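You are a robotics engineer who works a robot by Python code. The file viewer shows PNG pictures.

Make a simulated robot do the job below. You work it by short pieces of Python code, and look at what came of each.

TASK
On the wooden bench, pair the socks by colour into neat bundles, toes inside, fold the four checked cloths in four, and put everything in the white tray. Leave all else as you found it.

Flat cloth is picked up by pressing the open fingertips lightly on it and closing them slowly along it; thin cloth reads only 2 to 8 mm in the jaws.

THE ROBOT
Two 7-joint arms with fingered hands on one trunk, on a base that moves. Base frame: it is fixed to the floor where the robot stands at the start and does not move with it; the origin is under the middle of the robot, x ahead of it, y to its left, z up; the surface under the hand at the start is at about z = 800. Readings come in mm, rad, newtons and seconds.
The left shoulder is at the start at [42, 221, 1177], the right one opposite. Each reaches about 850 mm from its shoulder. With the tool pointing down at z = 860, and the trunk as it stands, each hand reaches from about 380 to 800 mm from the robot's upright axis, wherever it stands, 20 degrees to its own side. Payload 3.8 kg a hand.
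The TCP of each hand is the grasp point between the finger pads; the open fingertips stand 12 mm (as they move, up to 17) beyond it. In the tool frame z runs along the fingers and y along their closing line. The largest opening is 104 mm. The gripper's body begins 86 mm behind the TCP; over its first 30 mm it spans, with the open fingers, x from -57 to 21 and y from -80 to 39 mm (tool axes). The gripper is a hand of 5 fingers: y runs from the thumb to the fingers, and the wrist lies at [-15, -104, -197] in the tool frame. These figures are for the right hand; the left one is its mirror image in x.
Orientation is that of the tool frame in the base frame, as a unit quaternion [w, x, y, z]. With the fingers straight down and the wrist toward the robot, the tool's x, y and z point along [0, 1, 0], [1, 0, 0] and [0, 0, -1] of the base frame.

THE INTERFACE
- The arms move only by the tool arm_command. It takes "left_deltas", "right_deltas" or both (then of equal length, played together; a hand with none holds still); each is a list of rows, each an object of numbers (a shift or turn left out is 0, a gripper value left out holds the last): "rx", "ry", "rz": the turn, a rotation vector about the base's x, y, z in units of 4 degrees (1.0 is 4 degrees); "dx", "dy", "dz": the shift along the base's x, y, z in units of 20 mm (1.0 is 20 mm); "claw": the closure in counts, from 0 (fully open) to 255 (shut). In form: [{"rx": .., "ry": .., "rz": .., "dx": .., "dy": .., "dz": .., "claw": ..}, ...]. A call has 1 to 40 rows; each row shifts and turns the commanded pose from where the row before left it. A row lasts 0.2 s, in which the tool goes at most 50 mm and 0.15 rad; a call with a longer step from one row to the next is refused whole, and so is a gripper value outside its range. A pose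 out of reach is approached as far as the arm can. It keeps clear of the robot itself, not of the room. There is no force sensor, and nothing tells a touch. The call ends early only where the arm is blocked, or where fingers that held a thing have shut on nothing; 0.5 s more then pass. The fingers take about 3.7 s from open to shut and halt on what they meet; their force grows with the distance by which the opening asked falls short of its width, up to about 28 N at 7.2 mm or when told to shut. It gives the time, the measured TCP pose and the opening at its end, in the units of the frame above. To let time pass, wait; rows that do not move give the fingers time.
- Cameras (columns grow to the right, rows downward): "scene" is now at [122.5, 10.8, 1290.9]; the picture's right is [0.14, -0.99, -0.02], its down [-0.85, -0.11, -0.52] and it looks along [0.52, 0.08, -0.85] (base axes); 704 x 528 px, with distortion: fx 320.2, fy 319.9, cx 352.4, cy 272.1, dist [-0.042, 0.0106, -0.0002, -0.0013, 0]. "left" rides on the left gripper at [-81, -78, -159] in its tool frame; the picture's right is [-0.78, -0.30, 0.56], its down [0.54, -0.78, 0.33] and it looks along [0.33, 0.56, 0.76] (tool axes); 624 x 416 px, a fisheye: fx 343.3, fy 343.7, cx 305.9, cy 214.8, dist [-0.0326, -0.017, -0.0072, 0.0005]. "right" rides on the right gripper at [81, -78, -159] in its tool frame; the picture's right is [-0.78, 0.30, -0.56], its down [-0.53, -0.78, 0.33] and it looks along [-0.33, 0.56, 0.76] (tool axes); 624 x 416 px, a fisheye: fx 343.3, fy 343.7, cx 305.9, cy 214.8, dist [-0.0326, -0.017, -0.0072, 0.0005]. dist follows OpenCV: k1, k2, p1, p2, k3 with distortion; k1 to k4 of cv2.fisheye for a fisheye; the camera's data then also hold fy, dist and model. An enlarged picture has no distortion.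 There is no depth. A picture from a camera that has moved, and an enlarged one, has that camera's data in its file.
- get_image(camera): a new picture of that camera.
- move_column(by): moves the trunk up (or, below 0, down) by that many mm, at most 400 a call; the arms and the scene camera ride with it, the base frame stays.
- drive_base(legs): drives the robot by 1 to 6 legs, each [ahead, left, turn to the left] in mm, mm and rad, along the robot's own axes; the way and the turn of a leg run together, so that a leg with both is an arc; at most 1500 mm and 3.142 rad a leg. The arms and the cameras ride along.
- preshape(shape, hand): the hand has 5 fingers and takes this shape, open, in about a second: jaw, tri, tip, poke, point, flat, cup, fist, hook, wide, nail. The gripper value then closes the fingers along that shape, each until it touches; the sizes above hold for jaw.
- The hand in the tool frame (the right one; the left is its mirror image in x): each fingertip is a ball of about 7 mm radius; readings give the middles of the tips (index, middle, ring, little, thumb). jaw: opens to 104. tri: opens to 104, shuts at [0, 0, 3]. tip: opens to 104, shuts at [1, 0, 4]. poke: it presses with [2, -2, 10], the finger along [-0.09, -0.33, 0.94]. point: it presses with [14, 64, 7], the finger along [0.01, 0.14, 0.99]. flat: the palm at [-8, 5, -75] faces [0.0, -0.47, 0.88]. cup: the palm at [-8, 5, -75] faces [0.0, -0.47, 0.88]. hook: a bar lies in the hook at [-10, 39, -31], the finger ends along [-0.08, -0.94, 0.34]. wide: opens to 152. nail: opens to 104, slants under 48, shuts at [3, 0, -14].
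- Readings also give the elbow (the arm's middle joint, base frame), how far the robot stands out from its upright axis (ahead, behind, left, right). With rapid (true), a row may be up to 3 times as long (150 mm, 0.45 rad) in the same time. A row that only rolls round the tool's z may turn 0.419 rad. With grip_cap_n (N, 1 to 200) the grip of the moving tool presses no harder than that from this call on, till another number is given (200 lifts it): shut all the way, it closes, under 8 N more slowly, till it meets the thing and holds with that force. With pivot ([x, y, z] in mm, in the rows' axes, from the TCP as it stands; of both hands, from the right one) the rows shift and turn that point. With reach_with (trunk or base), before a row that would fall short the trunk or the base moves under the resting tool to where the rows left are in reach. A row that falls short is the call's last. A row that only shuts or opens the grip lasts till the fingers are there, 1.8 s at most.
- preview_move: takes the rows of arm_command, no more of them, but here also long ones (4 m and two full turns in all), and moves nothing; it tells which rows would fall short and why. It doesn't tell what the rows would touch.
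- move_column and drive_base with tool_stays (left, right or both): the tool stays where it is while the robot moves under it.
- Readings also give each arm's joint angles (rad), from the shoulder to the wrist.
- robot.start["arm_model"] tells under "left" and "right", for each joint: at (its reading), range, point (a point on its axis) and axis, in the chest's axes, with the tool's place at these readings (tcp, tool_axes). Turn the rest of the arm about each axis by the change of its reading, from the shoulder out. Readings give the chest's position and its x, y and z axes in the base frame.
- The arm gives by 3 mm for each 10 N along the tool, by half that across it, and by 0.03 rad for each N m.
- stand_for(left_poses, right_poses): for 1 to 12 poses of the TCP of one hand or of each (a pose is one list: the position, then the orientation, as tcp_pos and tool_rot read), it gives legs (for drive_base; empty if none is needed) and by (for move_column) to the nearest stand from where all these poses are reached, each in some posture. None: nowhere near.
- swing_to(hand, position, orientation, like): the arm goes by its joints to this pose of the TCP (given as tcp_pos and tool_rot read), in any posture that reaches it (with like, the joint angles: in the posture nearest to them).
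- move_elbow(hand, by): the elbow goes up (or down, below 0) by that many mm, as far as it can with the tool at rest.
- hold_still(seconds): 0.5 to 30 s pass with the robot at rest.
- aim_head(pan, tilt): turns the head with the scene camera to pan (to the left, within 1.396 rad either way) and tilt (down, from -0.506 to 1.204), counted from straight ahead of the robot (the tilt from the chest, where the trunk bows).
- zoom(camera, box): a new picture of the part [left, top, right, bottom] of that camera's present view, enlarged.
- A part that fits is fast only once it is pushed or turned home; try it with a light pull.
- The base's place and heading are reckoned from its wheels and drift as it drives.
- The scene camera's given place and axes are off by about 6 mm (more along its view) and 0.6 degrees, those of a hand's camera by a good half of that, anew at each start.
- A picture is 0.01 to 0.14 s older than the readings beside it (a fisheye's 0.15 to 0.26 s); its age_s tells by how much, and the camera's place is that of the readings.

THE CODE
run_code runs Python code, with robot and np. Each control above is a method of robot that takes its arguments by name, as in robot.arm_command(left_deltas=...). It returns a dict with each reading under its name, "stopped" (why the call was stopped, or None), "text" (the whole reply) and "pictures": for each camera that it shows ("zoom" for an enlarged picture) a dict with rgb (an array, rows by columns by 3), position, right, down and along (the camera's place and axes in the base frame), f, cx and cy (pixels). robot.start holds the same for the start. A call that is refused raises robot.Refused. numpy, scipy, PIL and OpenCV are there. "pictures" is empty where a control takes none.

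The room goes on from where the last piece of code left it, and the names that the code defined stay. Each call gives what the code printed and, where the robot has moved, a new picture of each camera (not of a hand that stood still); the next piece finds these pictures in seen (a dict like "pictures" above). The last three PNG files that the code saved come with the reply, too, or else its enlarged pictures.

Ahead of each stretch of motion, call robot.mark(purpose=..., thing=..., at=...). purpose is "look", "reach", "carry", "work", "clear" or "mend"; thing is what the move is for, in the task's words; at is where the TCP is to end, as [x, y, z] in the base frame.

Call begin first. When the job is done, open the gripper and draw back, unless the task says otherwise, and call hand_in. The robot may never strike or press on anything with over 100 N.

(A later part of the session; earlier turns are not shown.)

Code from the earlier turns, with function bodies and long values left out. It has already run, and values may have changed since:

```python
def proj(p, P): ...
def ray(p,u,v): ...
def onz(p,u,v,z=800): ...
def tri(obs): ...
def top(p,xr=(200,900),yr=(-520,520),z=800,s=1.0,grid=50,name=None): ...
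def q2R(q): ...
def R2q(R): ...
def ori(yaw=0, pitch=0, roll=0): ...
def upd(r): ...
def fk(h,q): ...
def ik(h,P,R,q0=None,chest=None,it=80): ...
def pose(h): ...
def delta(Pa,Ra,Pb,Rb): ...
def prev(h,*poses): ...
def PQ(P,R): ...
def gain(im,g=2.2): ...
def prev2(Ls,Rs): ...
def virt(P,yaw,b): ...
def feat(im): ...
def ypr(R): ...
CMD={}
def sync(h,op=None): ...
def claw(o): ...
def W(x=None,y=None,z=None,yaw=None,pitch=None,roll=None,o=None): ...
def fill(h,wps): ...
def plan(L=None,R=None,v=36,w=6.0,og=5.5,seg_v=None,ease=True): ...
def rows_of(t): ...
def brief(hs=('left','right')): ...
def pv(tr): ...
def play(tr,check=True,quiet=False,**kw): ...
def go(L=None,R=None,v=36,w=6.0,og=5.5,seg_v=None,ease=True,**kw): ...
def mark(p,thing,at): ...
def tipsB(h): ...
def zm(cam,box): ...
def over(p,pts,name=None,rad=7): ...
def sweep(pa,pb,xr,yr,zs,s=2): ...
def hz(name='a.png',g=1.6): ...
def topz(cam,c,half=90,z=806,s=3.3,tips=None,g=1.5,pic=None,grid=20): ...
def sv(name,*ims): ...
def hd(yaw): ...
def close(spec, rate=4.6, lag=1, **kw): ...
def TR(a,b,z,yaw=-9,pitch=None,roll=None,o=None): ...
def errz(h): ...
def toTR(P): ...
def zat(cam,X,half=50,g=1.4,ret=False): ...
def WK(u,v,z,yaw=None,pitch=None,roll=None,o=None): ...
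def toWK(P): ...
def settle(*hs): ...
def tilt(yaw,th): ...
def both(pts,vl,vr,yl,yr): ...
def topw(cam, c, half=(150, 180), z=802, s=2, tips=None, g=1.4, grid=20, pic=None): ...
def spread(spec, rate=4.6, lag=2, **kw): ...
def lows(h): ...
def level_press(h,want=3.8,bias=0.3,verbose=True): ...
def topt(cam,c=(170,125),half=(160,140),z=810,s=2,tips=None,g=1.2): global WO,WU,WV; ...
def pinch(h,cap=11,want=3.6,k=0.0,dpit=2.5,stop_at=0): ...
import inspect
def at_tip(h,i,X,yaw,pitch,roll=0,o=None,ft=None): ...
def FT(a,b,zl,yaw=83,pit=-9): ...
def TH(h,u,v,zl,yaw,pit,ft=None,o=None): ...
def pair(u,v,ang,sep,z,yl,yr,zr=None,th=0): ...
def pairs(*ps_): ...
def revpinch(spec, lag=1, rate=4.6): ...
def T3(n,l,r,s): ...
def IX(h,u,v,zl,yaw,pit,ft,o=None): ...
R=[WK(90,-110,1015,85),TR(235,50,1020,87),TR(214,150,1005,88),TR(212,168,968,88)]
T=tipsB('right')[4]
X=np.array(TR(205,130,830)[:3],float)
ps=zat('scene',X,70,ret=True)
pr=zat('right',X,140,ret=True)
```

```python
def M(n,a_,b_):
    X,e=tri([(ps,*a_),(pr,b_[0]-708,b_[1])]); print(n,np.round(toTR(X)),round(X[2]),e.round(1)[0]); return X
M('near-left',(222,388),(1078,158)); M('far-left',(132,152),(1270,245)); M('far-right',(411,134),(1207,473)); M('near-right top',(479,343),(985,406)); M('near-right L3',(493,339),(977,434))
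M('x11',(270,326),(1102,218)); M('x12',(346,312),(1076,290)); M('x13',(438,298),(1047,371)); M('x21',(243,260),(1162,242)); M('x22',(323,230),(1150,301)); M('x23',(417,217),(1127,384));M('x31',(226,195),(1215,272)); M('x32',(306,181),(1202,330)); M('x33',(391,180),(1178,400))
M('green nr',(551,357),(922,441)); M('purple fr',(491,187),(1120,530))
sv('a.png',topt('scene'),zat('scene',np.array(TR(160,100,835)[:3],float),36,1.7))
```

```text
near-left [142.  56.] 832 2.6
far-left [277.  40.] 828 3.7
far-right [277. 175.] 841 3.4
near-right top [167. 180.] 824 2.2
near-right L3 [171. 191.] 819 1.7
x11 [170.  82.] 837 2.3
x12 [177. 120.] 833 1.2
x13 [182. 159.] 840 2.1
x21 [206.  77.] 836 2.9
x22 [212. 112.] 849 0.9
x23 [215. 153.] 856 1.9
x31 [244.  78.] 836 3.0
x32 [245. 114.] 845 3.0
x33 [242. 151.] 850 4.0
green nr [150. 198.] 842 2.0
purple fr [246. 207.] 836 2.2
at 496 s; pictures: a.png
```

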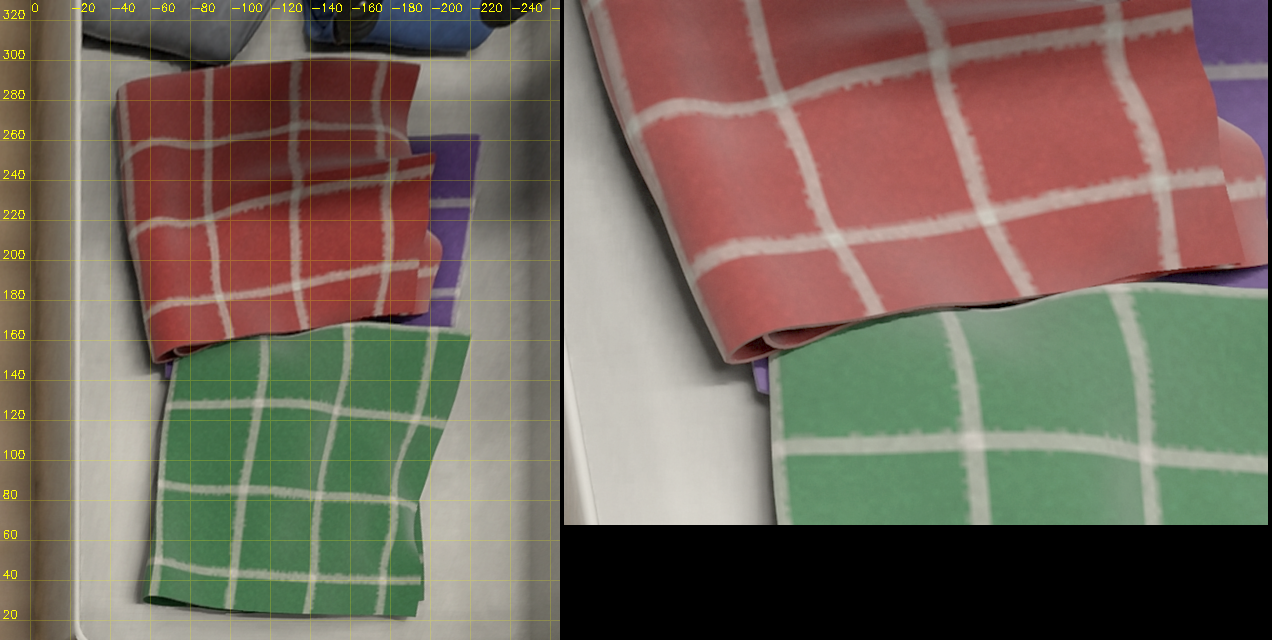

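```python
mark('work','red cloth',TR(219,146,828))
R=[TR(219,135,915,40,0,0,40),TR(219,146,875,-4,0.8,0,40),TR(219,146,845),TR(219,146,827.5)]
for r_ in R[2:]: r_[3]=None
go(R=R,v=22,seg_v=[26,24,16,8])
go(R=[W(o=68)],og=4.4,ease=False)
sv('a.png',zat('right',tipsB('right')[4]+[30,0,0],150,1.5))
go(R=[TR(219,146,870,-4),TR(260,90,935,5,0,0,56)],v=22)
sv('b.png',topt('scene'),zat('right',np.array(TR(205,130,830)[:3],float),140,1.5))
```

```text
t 500.7 rows 20 wall 9.0
right tcp [ 436.9 -365.2  827.2] ypr [-4.   0.9 -0.1] err [ 1.4  0.4 -0.3] w 40.0 elb [  80. -543. 1156.] q [ 1.46  1.48 -1.87  2.24  0.57 -0.79  1.14]
    tips y [ 27.2  27.4  26.9 -27.5] z [4.1 3.8 1.3 3.3] low [816.5 816.8 819.3 816.5]
t 503.4 rows 7 wall 19.8
right tcp [ 436.9 -365.5  827.1] ypr [-4.   0.9 -0.1] err [ 1.4  0.1 -0.4] w 67.5 elb [  80. -543. 1156.] q [ 1.46  1.48 -1.87  2.24  0.57 -0.79  1.14]
    tips y [ 41.6  41.4  40.7 -44.9] z [2.8 4.2 1.4 2.9] low [817.9 816.6 819.4 816.5]
t 505.5 rows 8 wall 6.4
right tcp [ 486.  -316.7  935.3] ypr [ 4.9 -0.2 -0.1] err [1.  0.2 0.3] w 55.6 elb [ 123. -539. 1169.] q [ 1.62  1.34 -1.65  2.22  1.02 -0.99  0.81]
    tips y [ 34.4  34.5  36.2 -35.9] z [3.8 3.8 1.  2.6] low [924.3 924.4 927.2 925.9]
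at 506 s; pictures: scene, right, a.png, b.png
```

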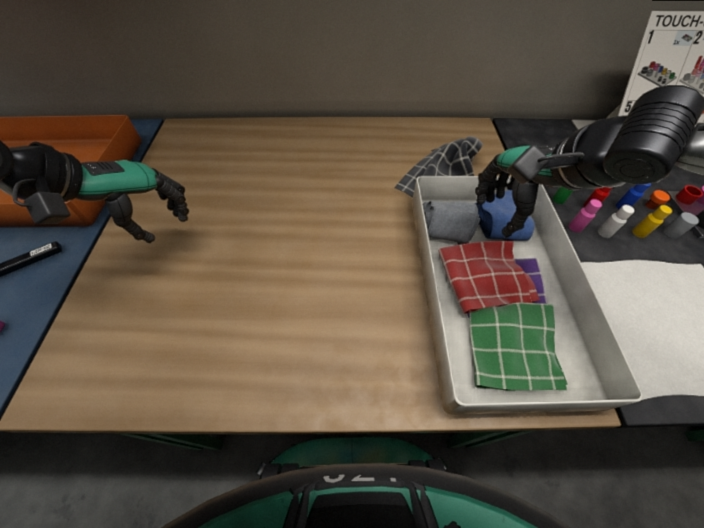

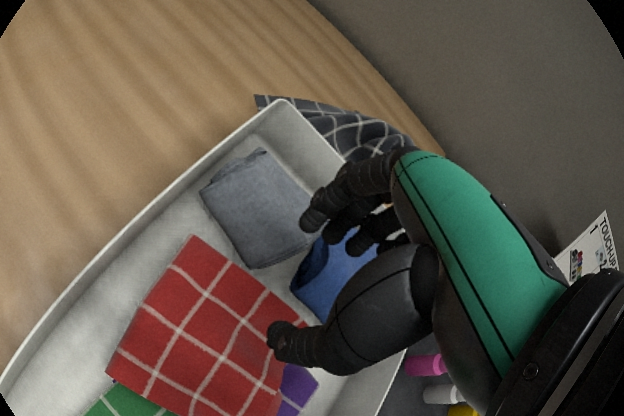

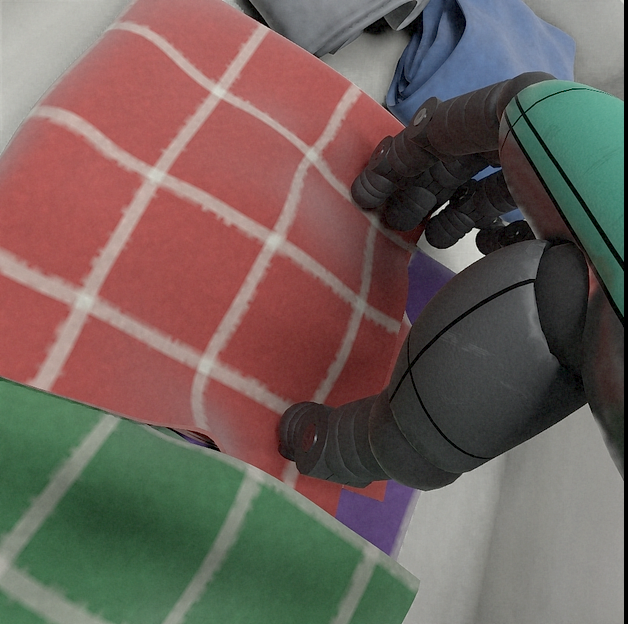

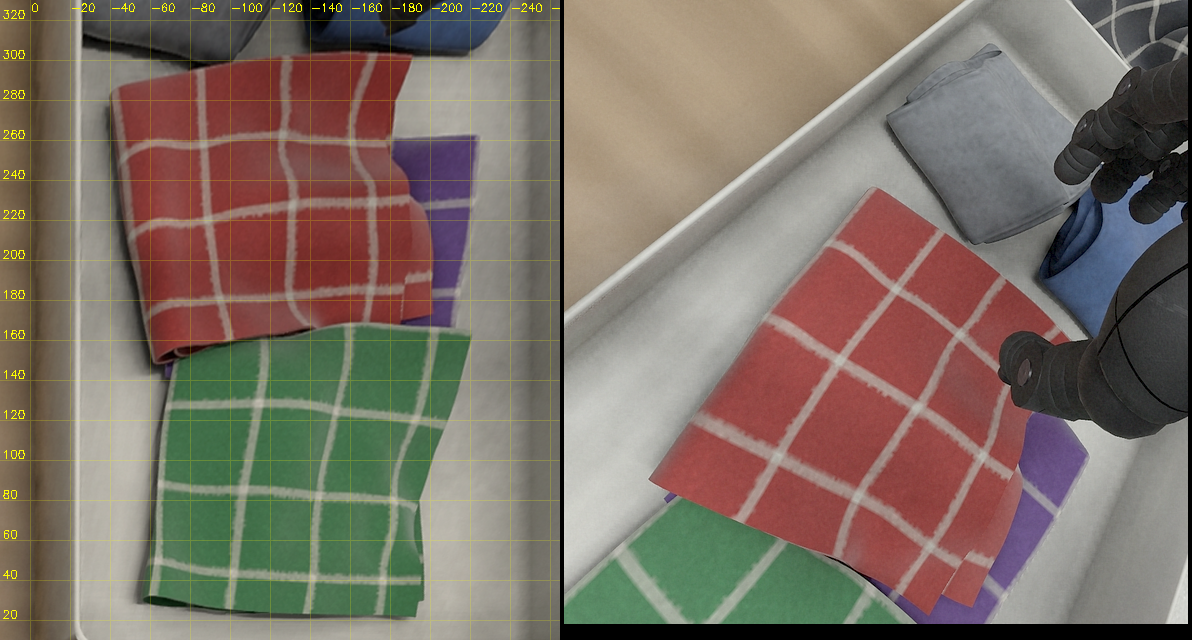

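```python
sv('a.png',topz('scene',(790,-350),170,803,2.6,g=2.2) if 'g' in inspect.signature(topz).parameters else topz('scene',(790,-350),170,803,2.6))
X=np.array([770,-330,810.])
sv('b.png',zat('scene',X,45,2.2),zat('right',X,85,2.2))
sv('c.png',zat('left',np.array([750,-290,810.]),50,2.4))
print([np.round(TR(a,b,865)[:2]) for a,b in [(424,0),(424,250),(0,0)]])
```

```text
[array([ 661., -255.]), array([ 621., -501.]), array([ 243., -186.])]
at 506 s; pictures: a.png, b.png, c.png
```

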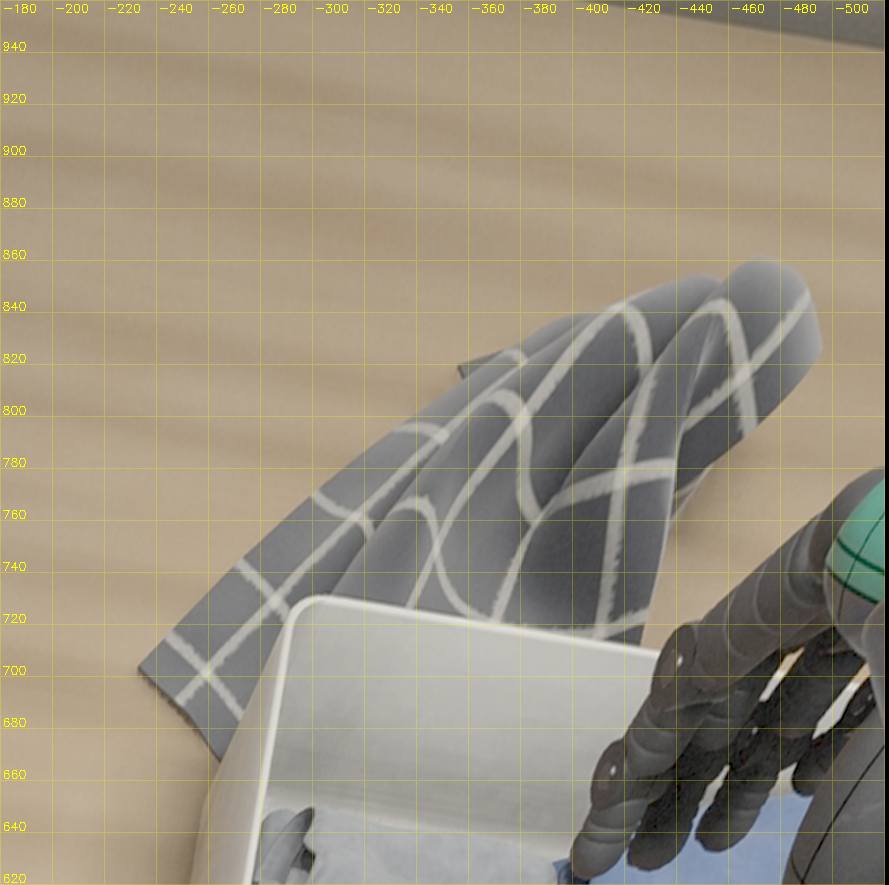

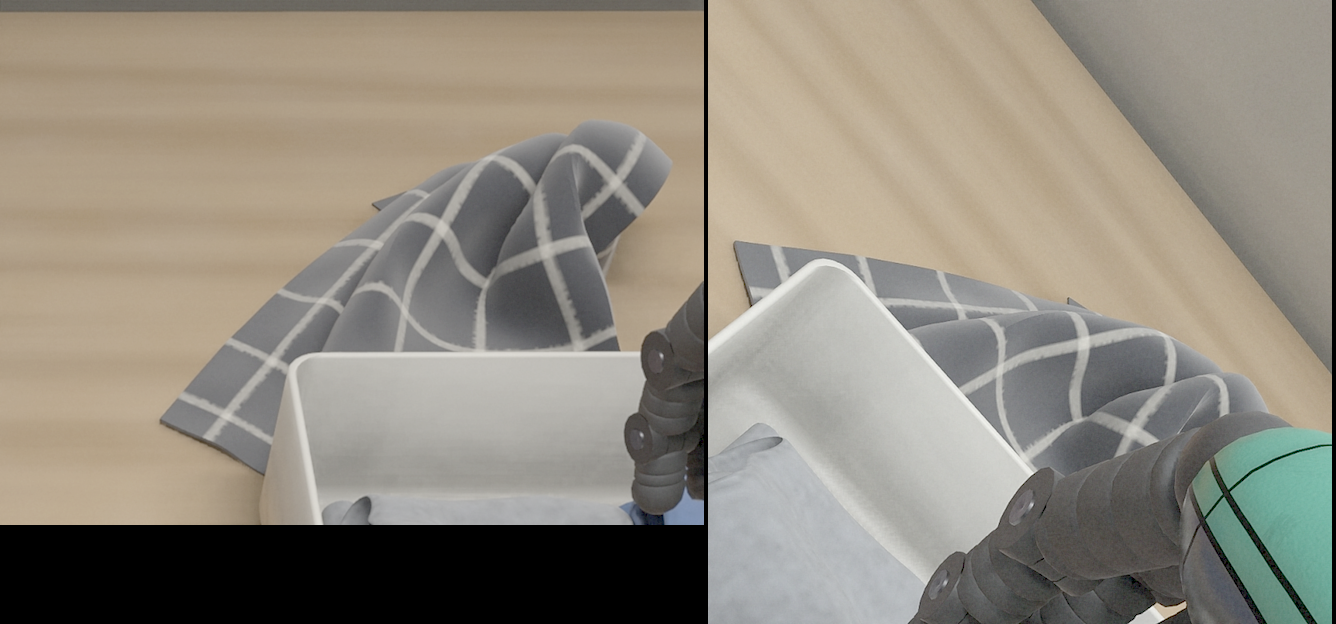

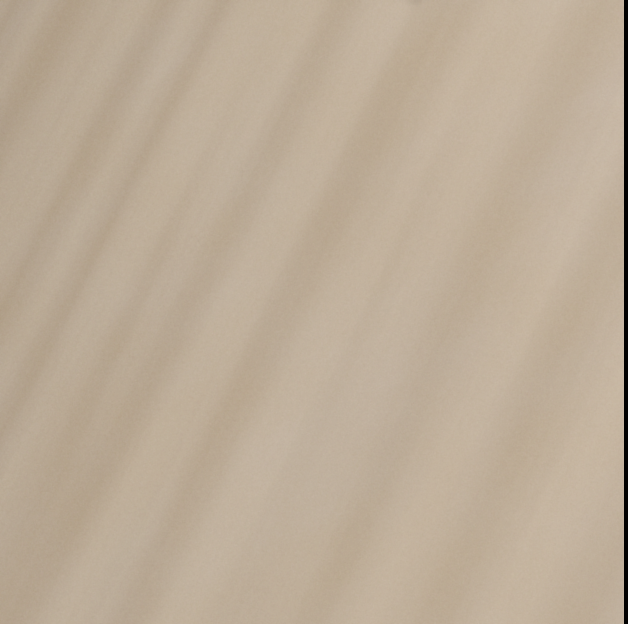

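```python
print(robot.start['arm_model']['right'] if False else [np.round(j['range'],2) for j in (robot.start['arm_model']['right']['joints'] if 'joints' in robot.start['arm_model']['right'] else [])])
ftR=np.array([0,-29.9,3.2])
for yaw in (-20,-30,-40,-50,-60):
    w=at_tip('right',4,[707,-238,808],yaw,1,ft=ftR)
    print('R',yaw,pv(plan(None,[W(620,-270,940,yaw/2),W(w[0],w[1],900,yaw,1),w],40))[:230])
for yaw in (-45,-55,-65):
    w=at_tip('left',4,[703,-245,808],yaw,1,ft=ftR)
    print('L',yaw,pv(plan([W(w[0],w[1],900,yaw,1),w],None,40))[:330])
```

```text
[]
R -20 every row is in reach
R -30 every row is in reach
R -40 every row is in reach
R -50 every row is in reach
R -60 every row is in reach
L -45 left hand would fall short: row 16, 17, 18, 21, 22, 23 (row 16: the arm is stretched; short by 12.0 mm and 0.0 rad; the last pose is in reach with the trunk moved by -200.0 mm; with reach_with the robot looks for a place from which the rows are in reach)
L -55 left hand would fall short: row 15, 16, 17, 18, 20, 21, 22, 23 (row 15: the arm is stretched; short by 10.0 mm and 0.0 rad; the last pose is in reach with the trunk moved by -200.0 mm; with reach_with the robot looks for a place from which the rows are in reach)
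L -65 left hand would fall short: row 14, 15, 16, 17, 18, 20, 21, 22, 23 (row 14: the arm is stretched; short by 6.0 mm and 0.0 rad; the last pose is in reach with the trunk moved by -250.0 mm; with reach_with the robot looks for a place from which the rows are in reach)
at 506 s; pictures: scene
```

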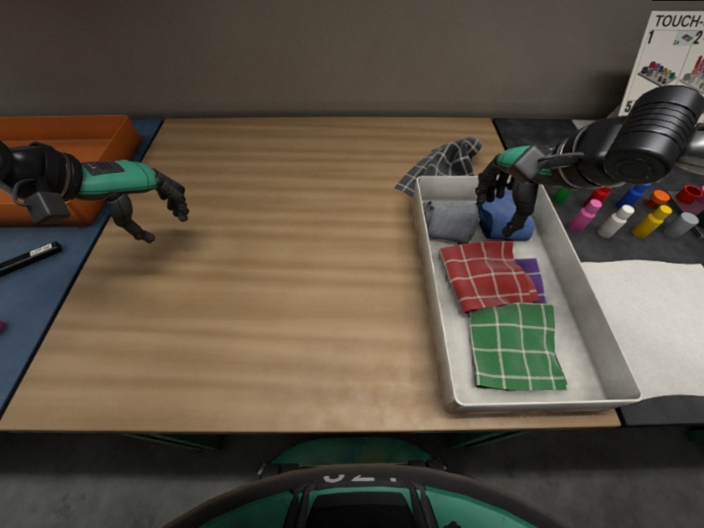

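```python
mark('reach','grey checked cloth',[735,-252,840])
ftR=np.array([0,-29.9,3.2])
R=[W(620,-265,945,-12,6,0,48),at_tip('right',4,[706,-236,890],-28,11,o=44,ft=ftR),at_tip('right',4,[707,-237,835],-30,12,o=44,ft=ftR)]
go(R=R,v=30,seg_v=[32,28,18])
sv('a.png',topz('right',(720,-265),80,805,4.2,tipsB('right')),zat('scene',np.array([700,-250,830.]),45,1.8))
```

```text
t 508.6 rows 13 wall 2.9
right tcp [ 732.1 -251.   844.6] ypr [-29.7  12.   -0.1] err [0.3 0.3 0.3] w 44.3 elb [ 333. -360. 1110.] q [ 1.46  0.34 -1.71  1.11  0.57 -1.09  1.53]
    tips y [ 28.6  28.8  29.8 -29.7] z [3.4 4.8 0.9 3.1] low [840.2 838.9 843.  828.4]
at 509 s; pictures: scene, right, a.png
```

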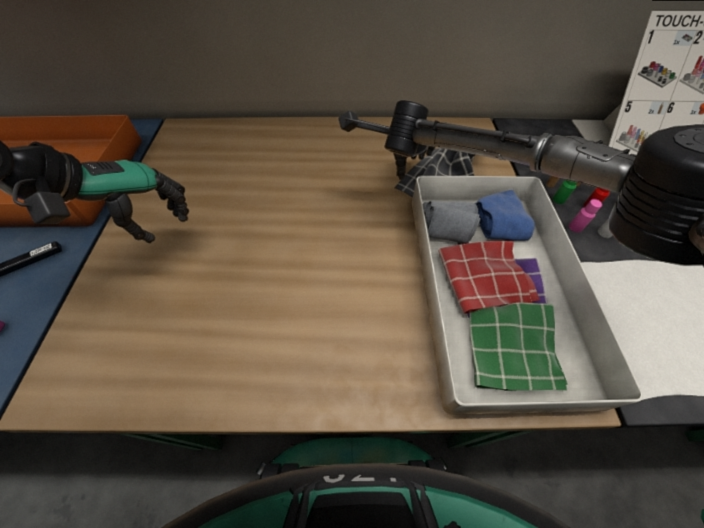

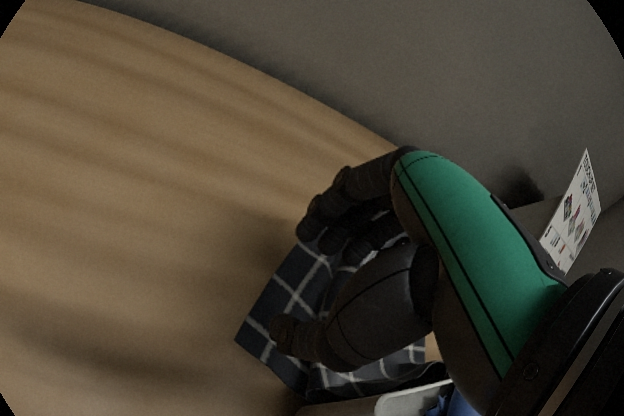

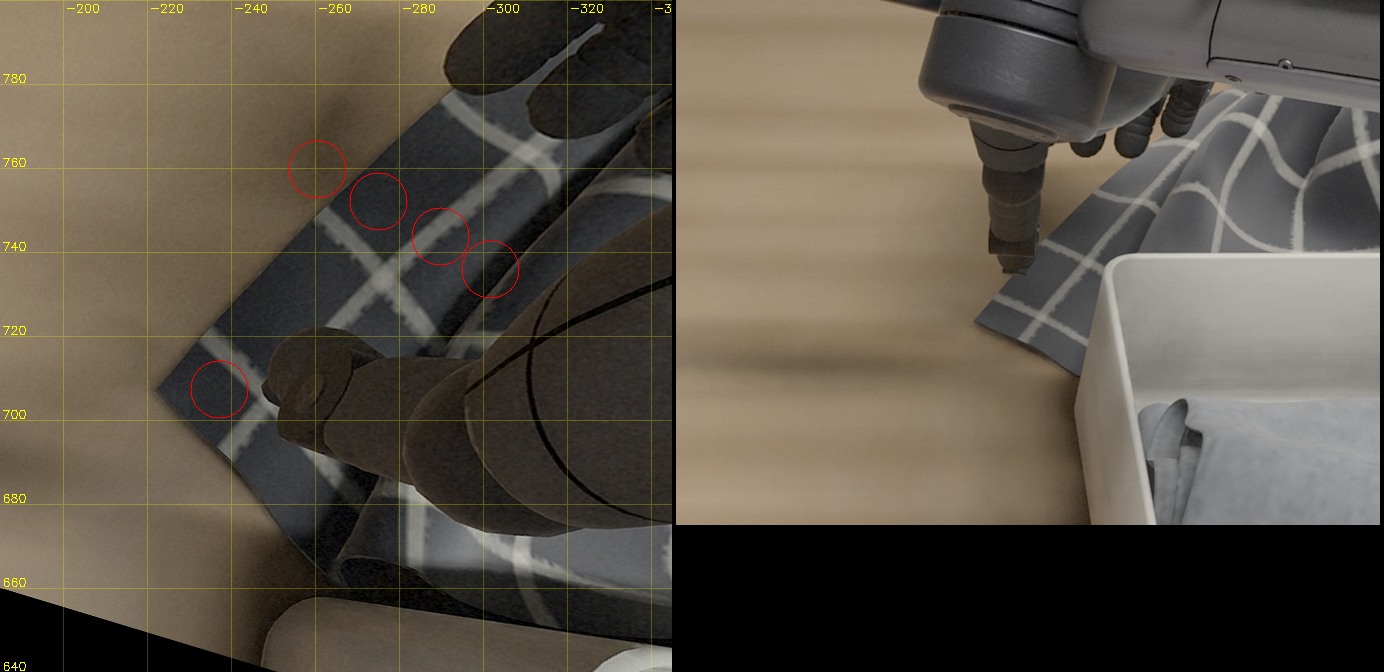

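```python
def TW(x,y,zl,yaw,pit=12): return at_tip('right',4,[x,y,zl+7],yaw,pit,ft=ftR)
go(R=[TW(707,-237,812,-30),TW(707,-237,800.3,-30)],v=8)
print(errz('right'),lows('right'))
mark('carry','grey checked cloth',[670,-40,820])
R=[TW(705,-180,800.3,-22),TW(685,-105,800.3,-8),TW(645,-35,800.3,8)]
print(pv(plan(None,R,16)))
go(R=R,v=16)
print(errz('right'),lows('right'))
sv('a.png',topz('scene',(700,-190),220,803,2.0))
```

```text
t 509.8 rows 5 wall 2.0
right tcp [ 732.4 -251.   818.4] ypr [-29.7  12.    0.1] err [0.6 0.3 1.8] w 44.0 elb [ 332. -351. 1096.] q [ 1.41  0.31 -1.71  1.04  0.54 -1.04  1.55]
    tips y [ 28.6  28.8  29.8 -28.9] z [3.4 4.8 0.9 3.8] low [814.  812.7 816.7 801.7]
1.7533681222008681 [814.02034484 812.67351498 816.67656833 829.98752625 801.68038548]
every row is in reach
t 513.4 rows 16 wall 10.9
right tcp [674.8 -31.7 818.3] ypr [ 7.9 11.8 -0.2] err [ 1.5 -0.7  1.7] w 44.8 elb [ 345. -312. 1098.] q [ 1.44  0.17 -1.79  1.26  0.52 -0.84  1.34]
    tips y [ 28.6  28.8  29.8 -29.5] z [3.4 4.8 0.9 2.8] low [813.8 812.5 816.6 802.5]
1.6533681222008454 [813.79008191 812.52966283 816.62341917 830.0142653  802.53561313]
at 513 s; pictures: scene, right, a.png
```

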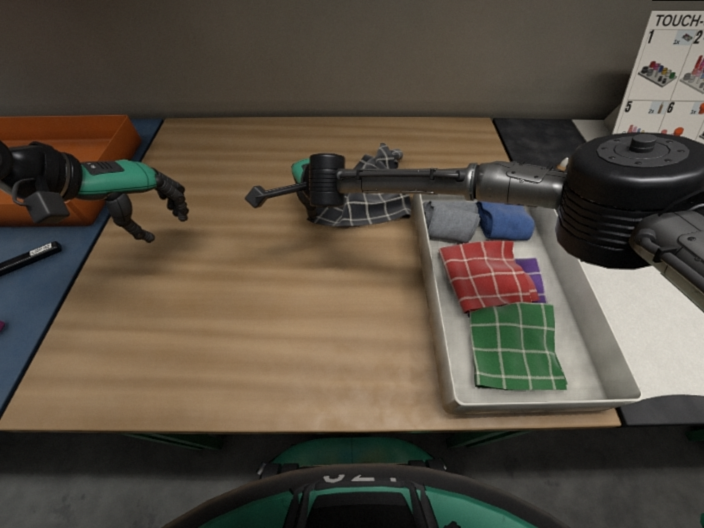

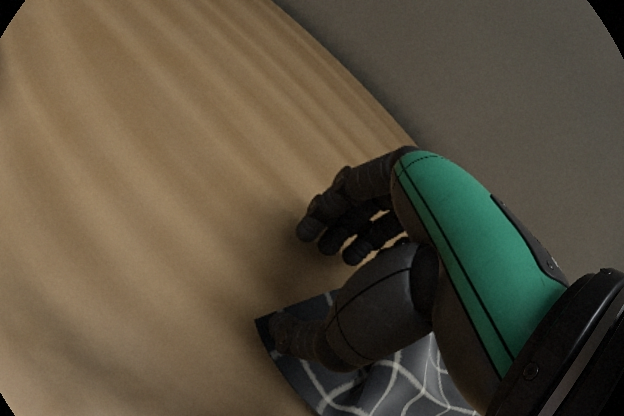

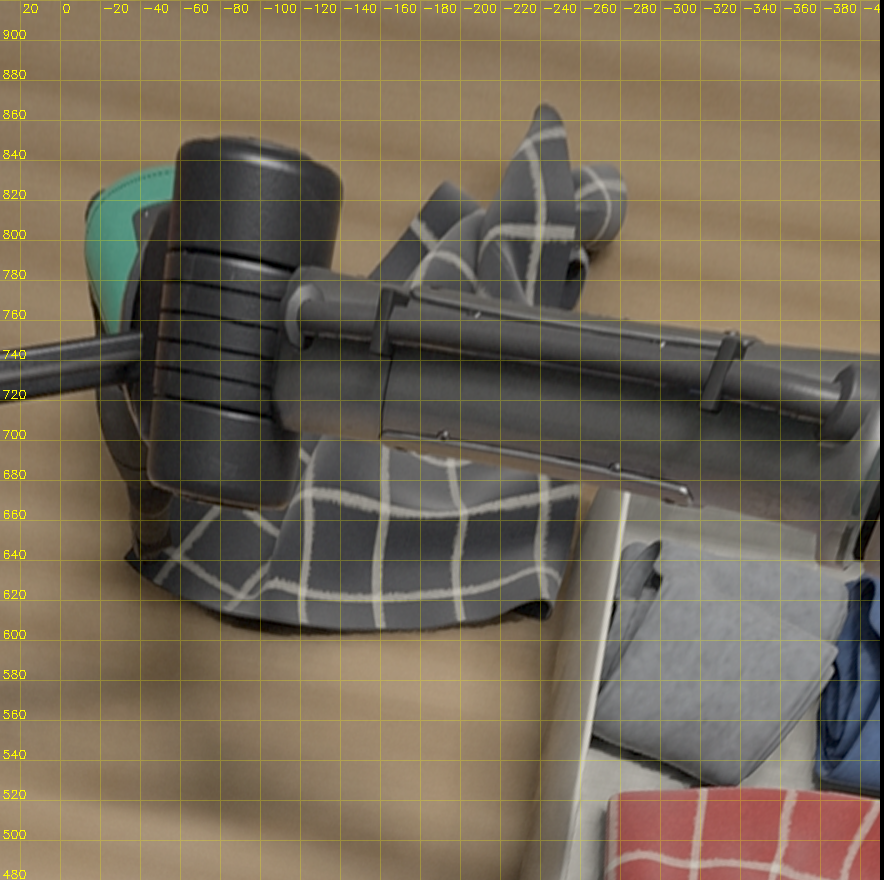

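```python
go(R=[TW(605,15,800.3,18),TW(560,70,800.3,30)],v=16)
mark('reach','grey checked cloth',WK(40,-130,900))
go(R=[TW(560,70,835,32,10),W(540,-40,905,42,4),W(505,-170,915,45,1)],v=28,seg_v=[16,28,28])
sv('a.png',topw('scene',(170,-40),half=(190,210),z=803,s=2,g=2.0))
sv('b.png',zat('left',np.array(WK(120,-10,810)[:3],float),110,2.2),zat('right',np.array(WK(100,-130,810)[:3],float),140,2.2))
```

```text
t 516.0 rows 11 wall 7.2
right tcp [585.7  84.8 819. ] ypr [30.2 11.9 -0.3] err [0.9 0.5 2.4] w 44.3 elb [ 348. -287. 1096.] q [ 1.43  0.08 -1.83  1.42  0.51 -0.76  1.22]
    tips y [ 28.6  28.8  29.8 -29.5] z [3.4 4.8 0.9 2.8] low [814.6 813.3 817.4 803.2]
t 519.3 rows 14 wall 4.3
right tcp [ 505.5 -169.2  915.3] ypr [45.1  1.2 -0.1] err [0.5 0.8 0.3] w 44.8 elb [ 230. -495. 1199.] q [ 1.86  0.94 -1.97  2.04  1.39 -0.64  0.26]
    tips y [ 28.6  28.8  29.8 -30.2] z [3.4 4.8 0.9 3.5] low [905.5 904.1 908.1 904.2]
at 519 s; pictures: scene, right, a.png, b.png
```

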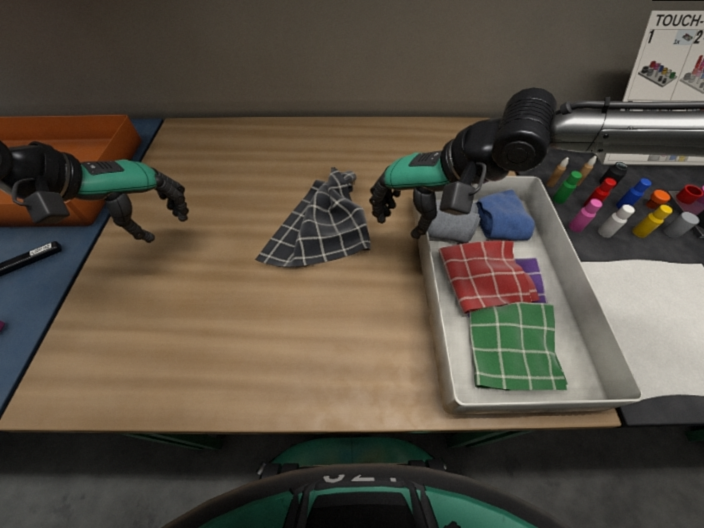

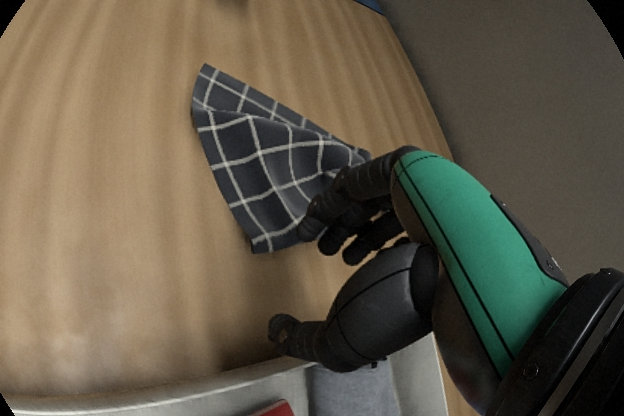

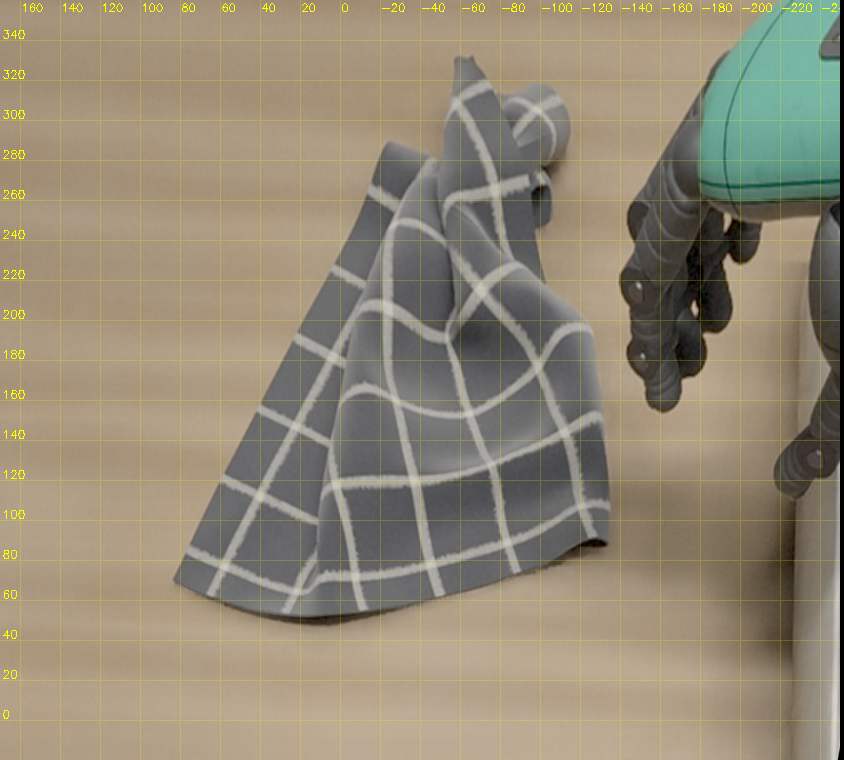

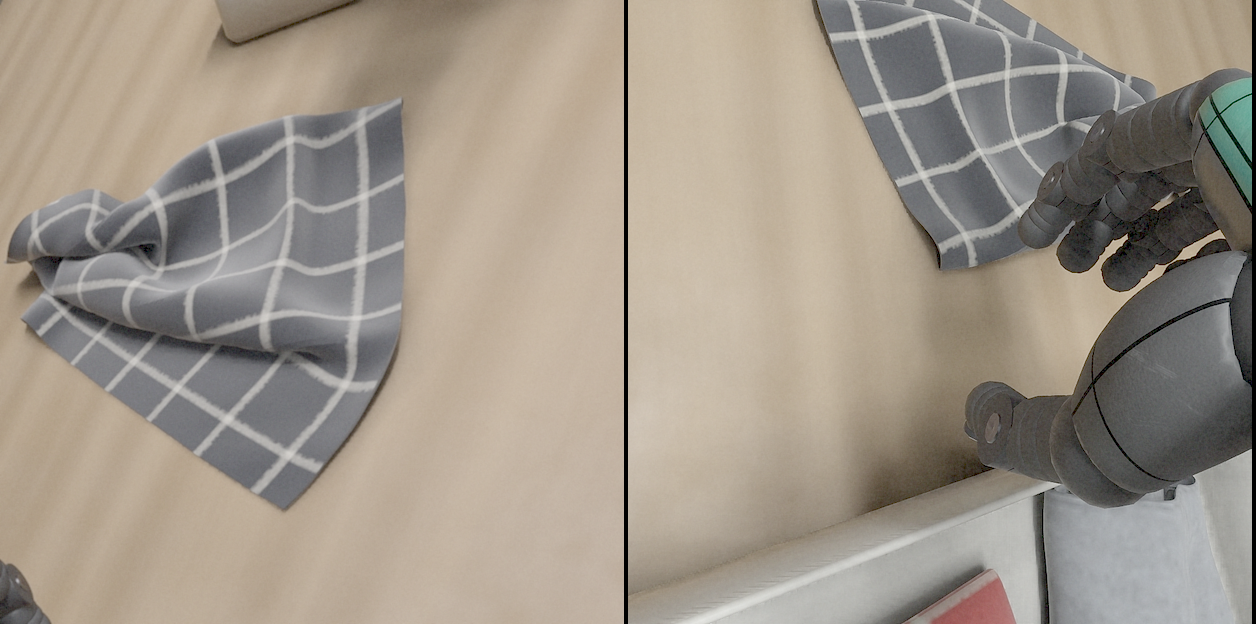

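```python
mark('reach','grey checked cloth',WK(87,48,835))
ftL=np.array([0,-27.5,3.0])
go(L=[WK(72,120,875,-66,1.5,0,42),TH('left',75,73,828,-73,1,ftL,40)],v=26)
sv('a.png',topw('left',(90,40),half=(70,80),z=803,s=4,tips=tipsB('left'),g=2.4))
```

```text
t 521.4 rows 8 wall 2.1
left tcp [567.1  35.  840.1] ypr [-73.    1.2   0.2] err [-0.6 -0.3  1.6] w 40.2 elb [ 335.  384. 1102.] q [ 1.25  0.97 -1.44  1.75  1.59 -0.78 -0.49]
    tips y [ 27.2  27.2  28.3 -29.5] z [ 3.9  3.6 -0.2  2.7] low [829.7 830.1 834.  829.8]
at 521 s; pictures: scene, left, a.png
```

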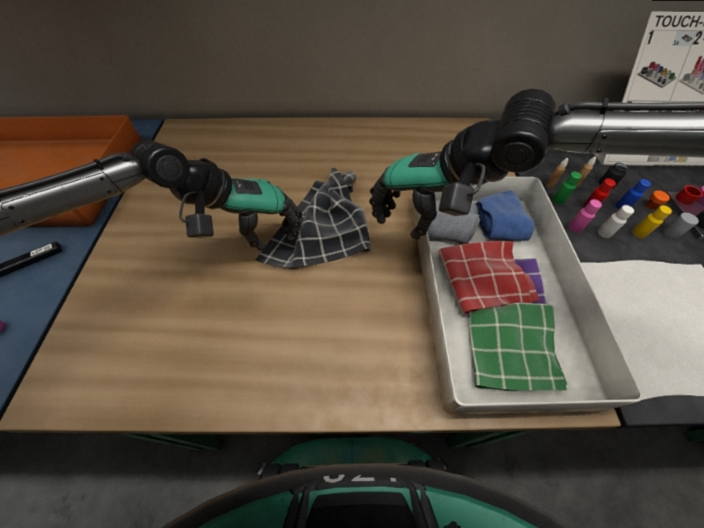

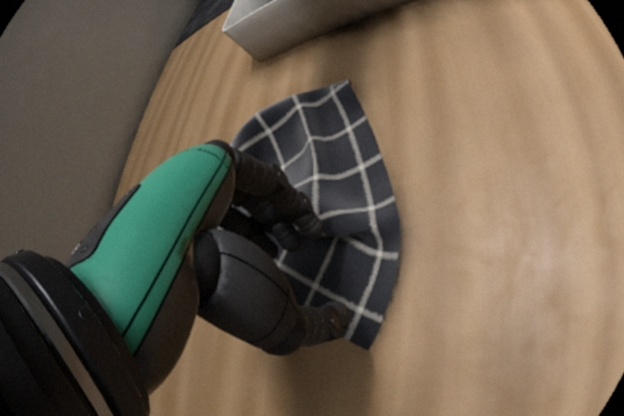

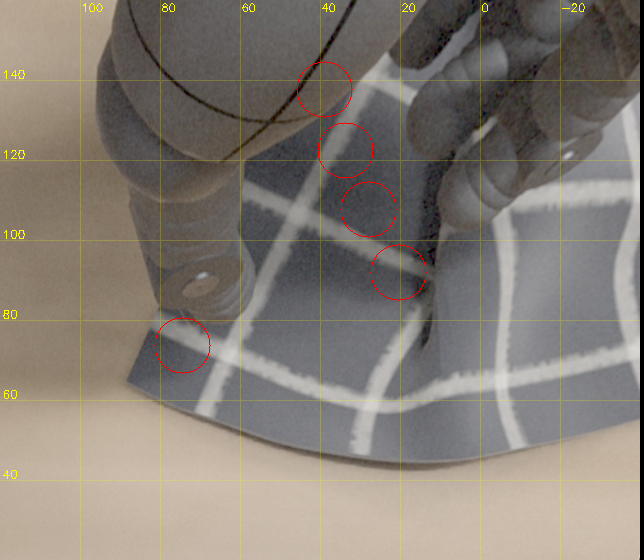

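```python
go(L=[TH('left',72,75,810,-73,1,ftL),TH('left',72,75,797.5,-73,1,ftL)],v=9)
print(errz('left'),lows('left'))
mark('work','grey checked cloth',WK(70,-40,1060))
pinch('left',cap=11,want=3.6,k=-0.3)
q=toWK(CMD['left'][:3])
go(L=[WK(q[0],q[1]+2,828),WK(q[0]-5,q[1]+10,865,-70,2)],v=14)
sv('a.png',zat('left',tipsB('left')[4]+[0,-30,-20],130,2.3),zat('scene',tipsB('left')[4]+[0,-30,-20],55,2.0))
```

```text
t 522.7 rows 5 wall 2.6
left tcp [564.5  37.3 810.6] ypr [-73.    1.1   0.2] err [-0.5 -0.4  2.6] w 40.5 elb [ 335.  381. 1095.] q [ 1.23  0.96 -1.49  1.71  1.59 -0.71 -0.52]
    tips y [ 27.2  27.2  28.3 -29.5] z [ 3.9  3.6 -0.2  2.7] low [800.2 800.5 804.4 800.3]
2.6205157375055705 [800.18808587 800.54459637 804.41645611 816.80019448 800.34919434]
level: dp 0.47 dz -1.0
t 525.2 rows 10 wall 10.8
left tcp [562.7  41.9 808.1] ypr [-73.    4.3  -0.2] err [-0.7 -1.   1.8] w 11.3 elb [ 326.  389. 1091.] q [ 1.18  0.99 -1.46  1.72  1.66 -0.67 -0.61]
    tips y [10.1 11.3  7.7 -4.5] z [2.9 3.7 1.6 0.3] low [799.  798.2 800.  800.5]
t 526.9 rows 6 wall 7.6
left tcp [559.   53.2 866.5] ypr [-70.3   2.   -0.1] err [-0.9 -0.3  1.5] w 8.1 elb [ 318.  405. 1115.] q [ 1.27  1.07 -1.42  1.85  1.6  -0.78 -0.43]
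    tips y [ 9.7 10.   6.  -5.5] z [3.4 3.2 0.8 0.9] low [856.4 856.6 858.9 858.4]
at 527 s; pictures: scene, left, a.png
```

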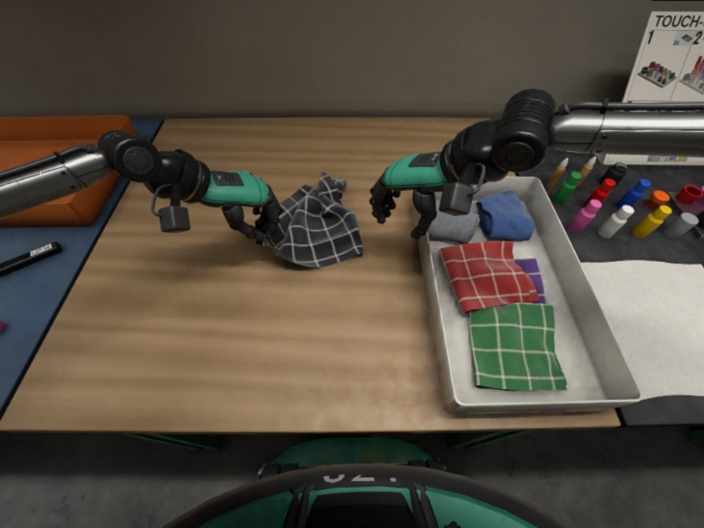

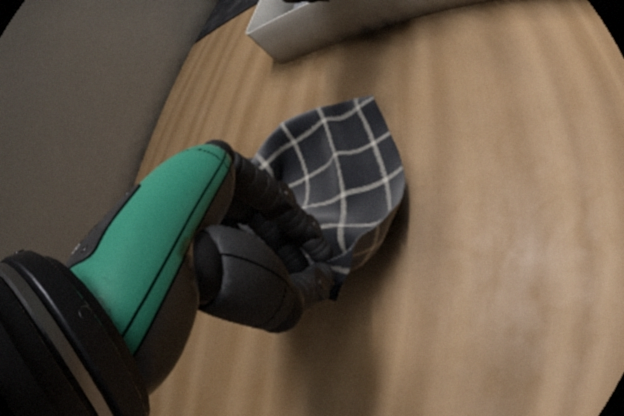

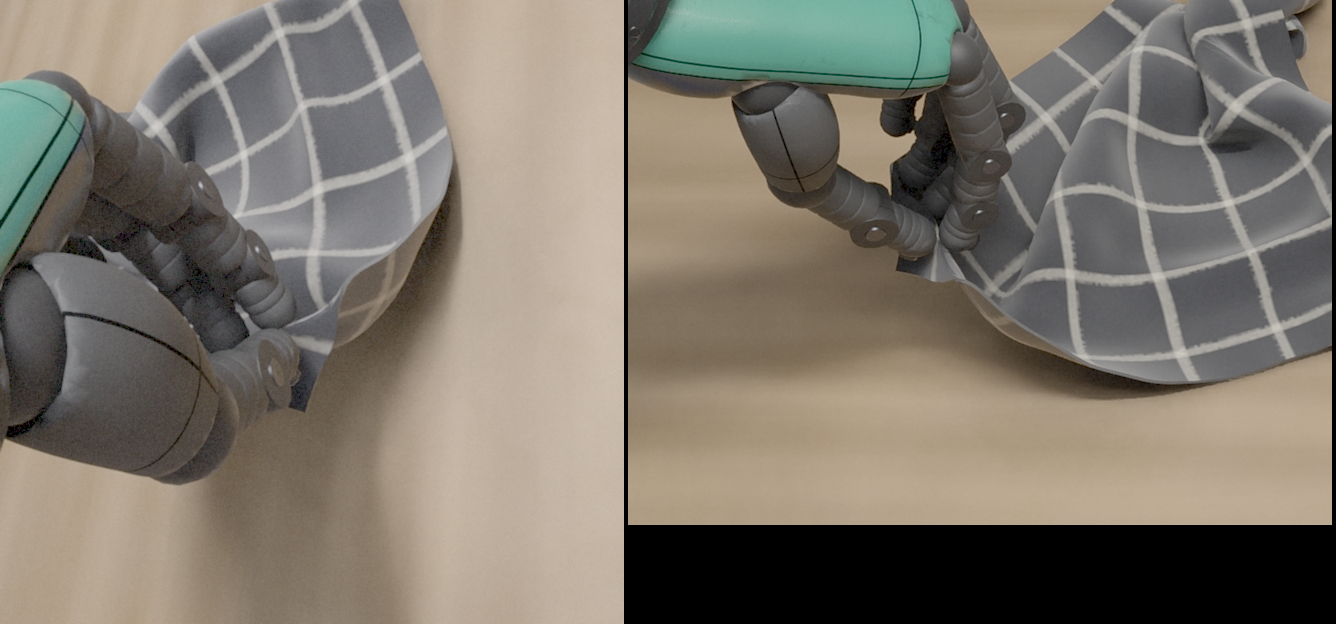

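```python
go(L=[WK(62,35,950,-66),WK(50,-15,1030,-62),WK(45,-35,1075,-60)],v=24)
T=tipsB('left')[4]
ps=zat('scene',T-[-30,0,170],130,ret=True); pr=zat('right',T-[-20,0,220],150,ret=True)
sv('a.png',gain(ps['rgb'],1.9),gain(pr['rgb'],2.2))
```

```text
t 529.5 rows 11 wall 8.3
left tcp [ 513.9  -40.9 1076.6] ypr [-60.3   2.    0.1] err [-0.6  0.2  1.6] w 7.0 elb [ 366.  363. 1184.] q [ 1.69  0.88 -1.29  2.05  1.52 -1.17  0.29]
    tips y [ 8.8  9.6  5.1 -5.5] z [3.9 2.7 0.3 0.9] low [1066.  1067.3 1069.5 1068.5]
at 530 s; pictures: scene, left, a.png
```

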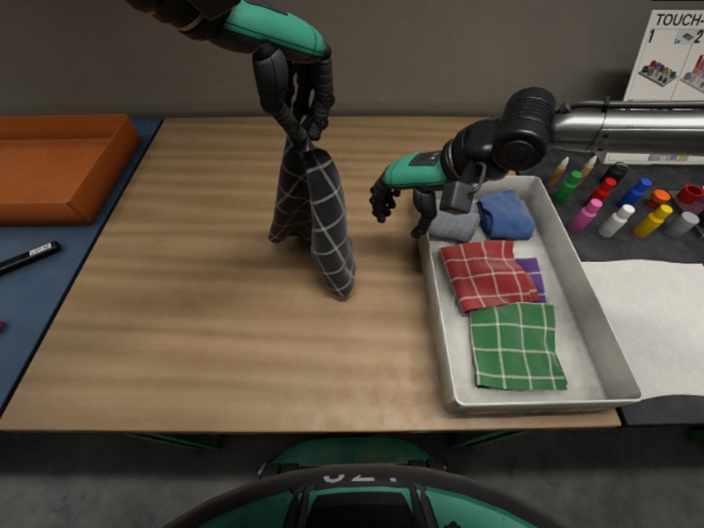

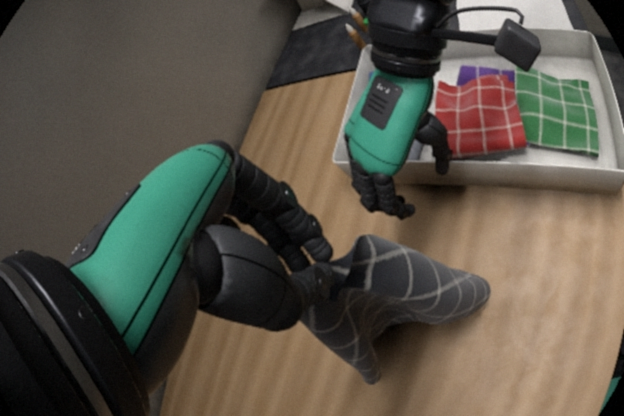

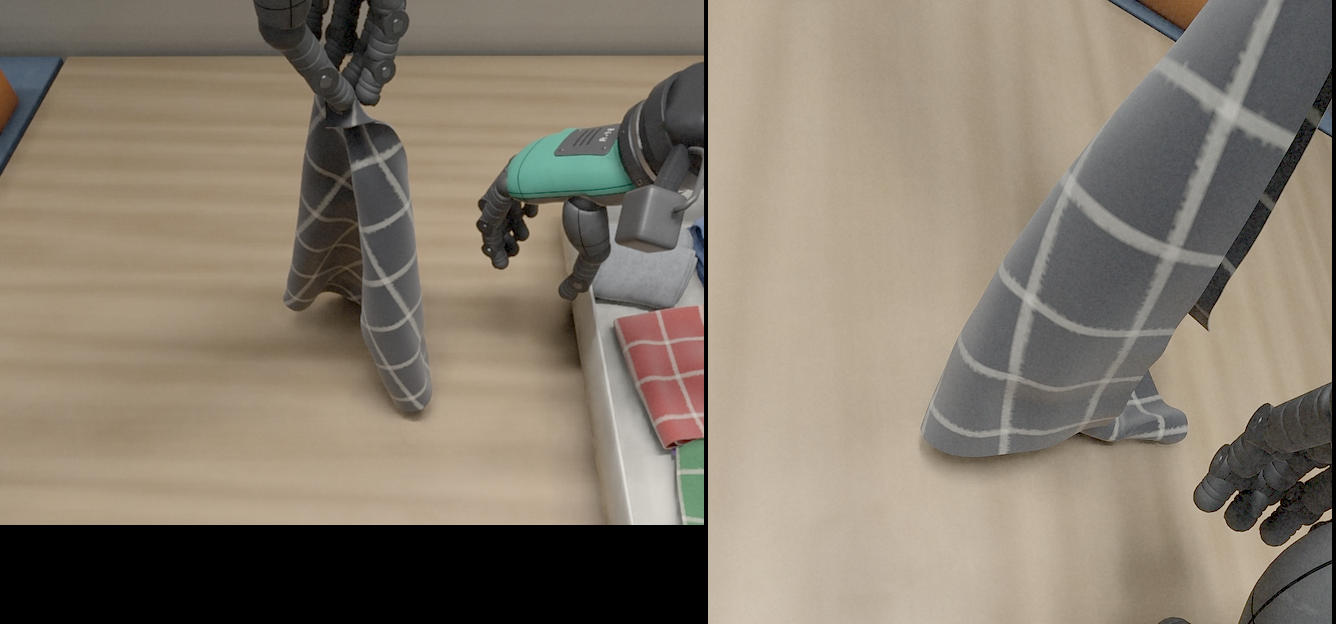

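```python
X=np.array(WK(30,-60,830)[:3],float)
ps=zat('scene',X,55,ret=True); pl=zat('left',X,95,ret=True); pr=zat('right',X,130,ret=True)
sv('a.png',gain(ps['rgb'],2.2),gain(pl['rgb'],2.6)); sv('b.png',gain(pr['rgb'],2.2))
```

```text
at 533 s; pictures: a.png, b.png
```

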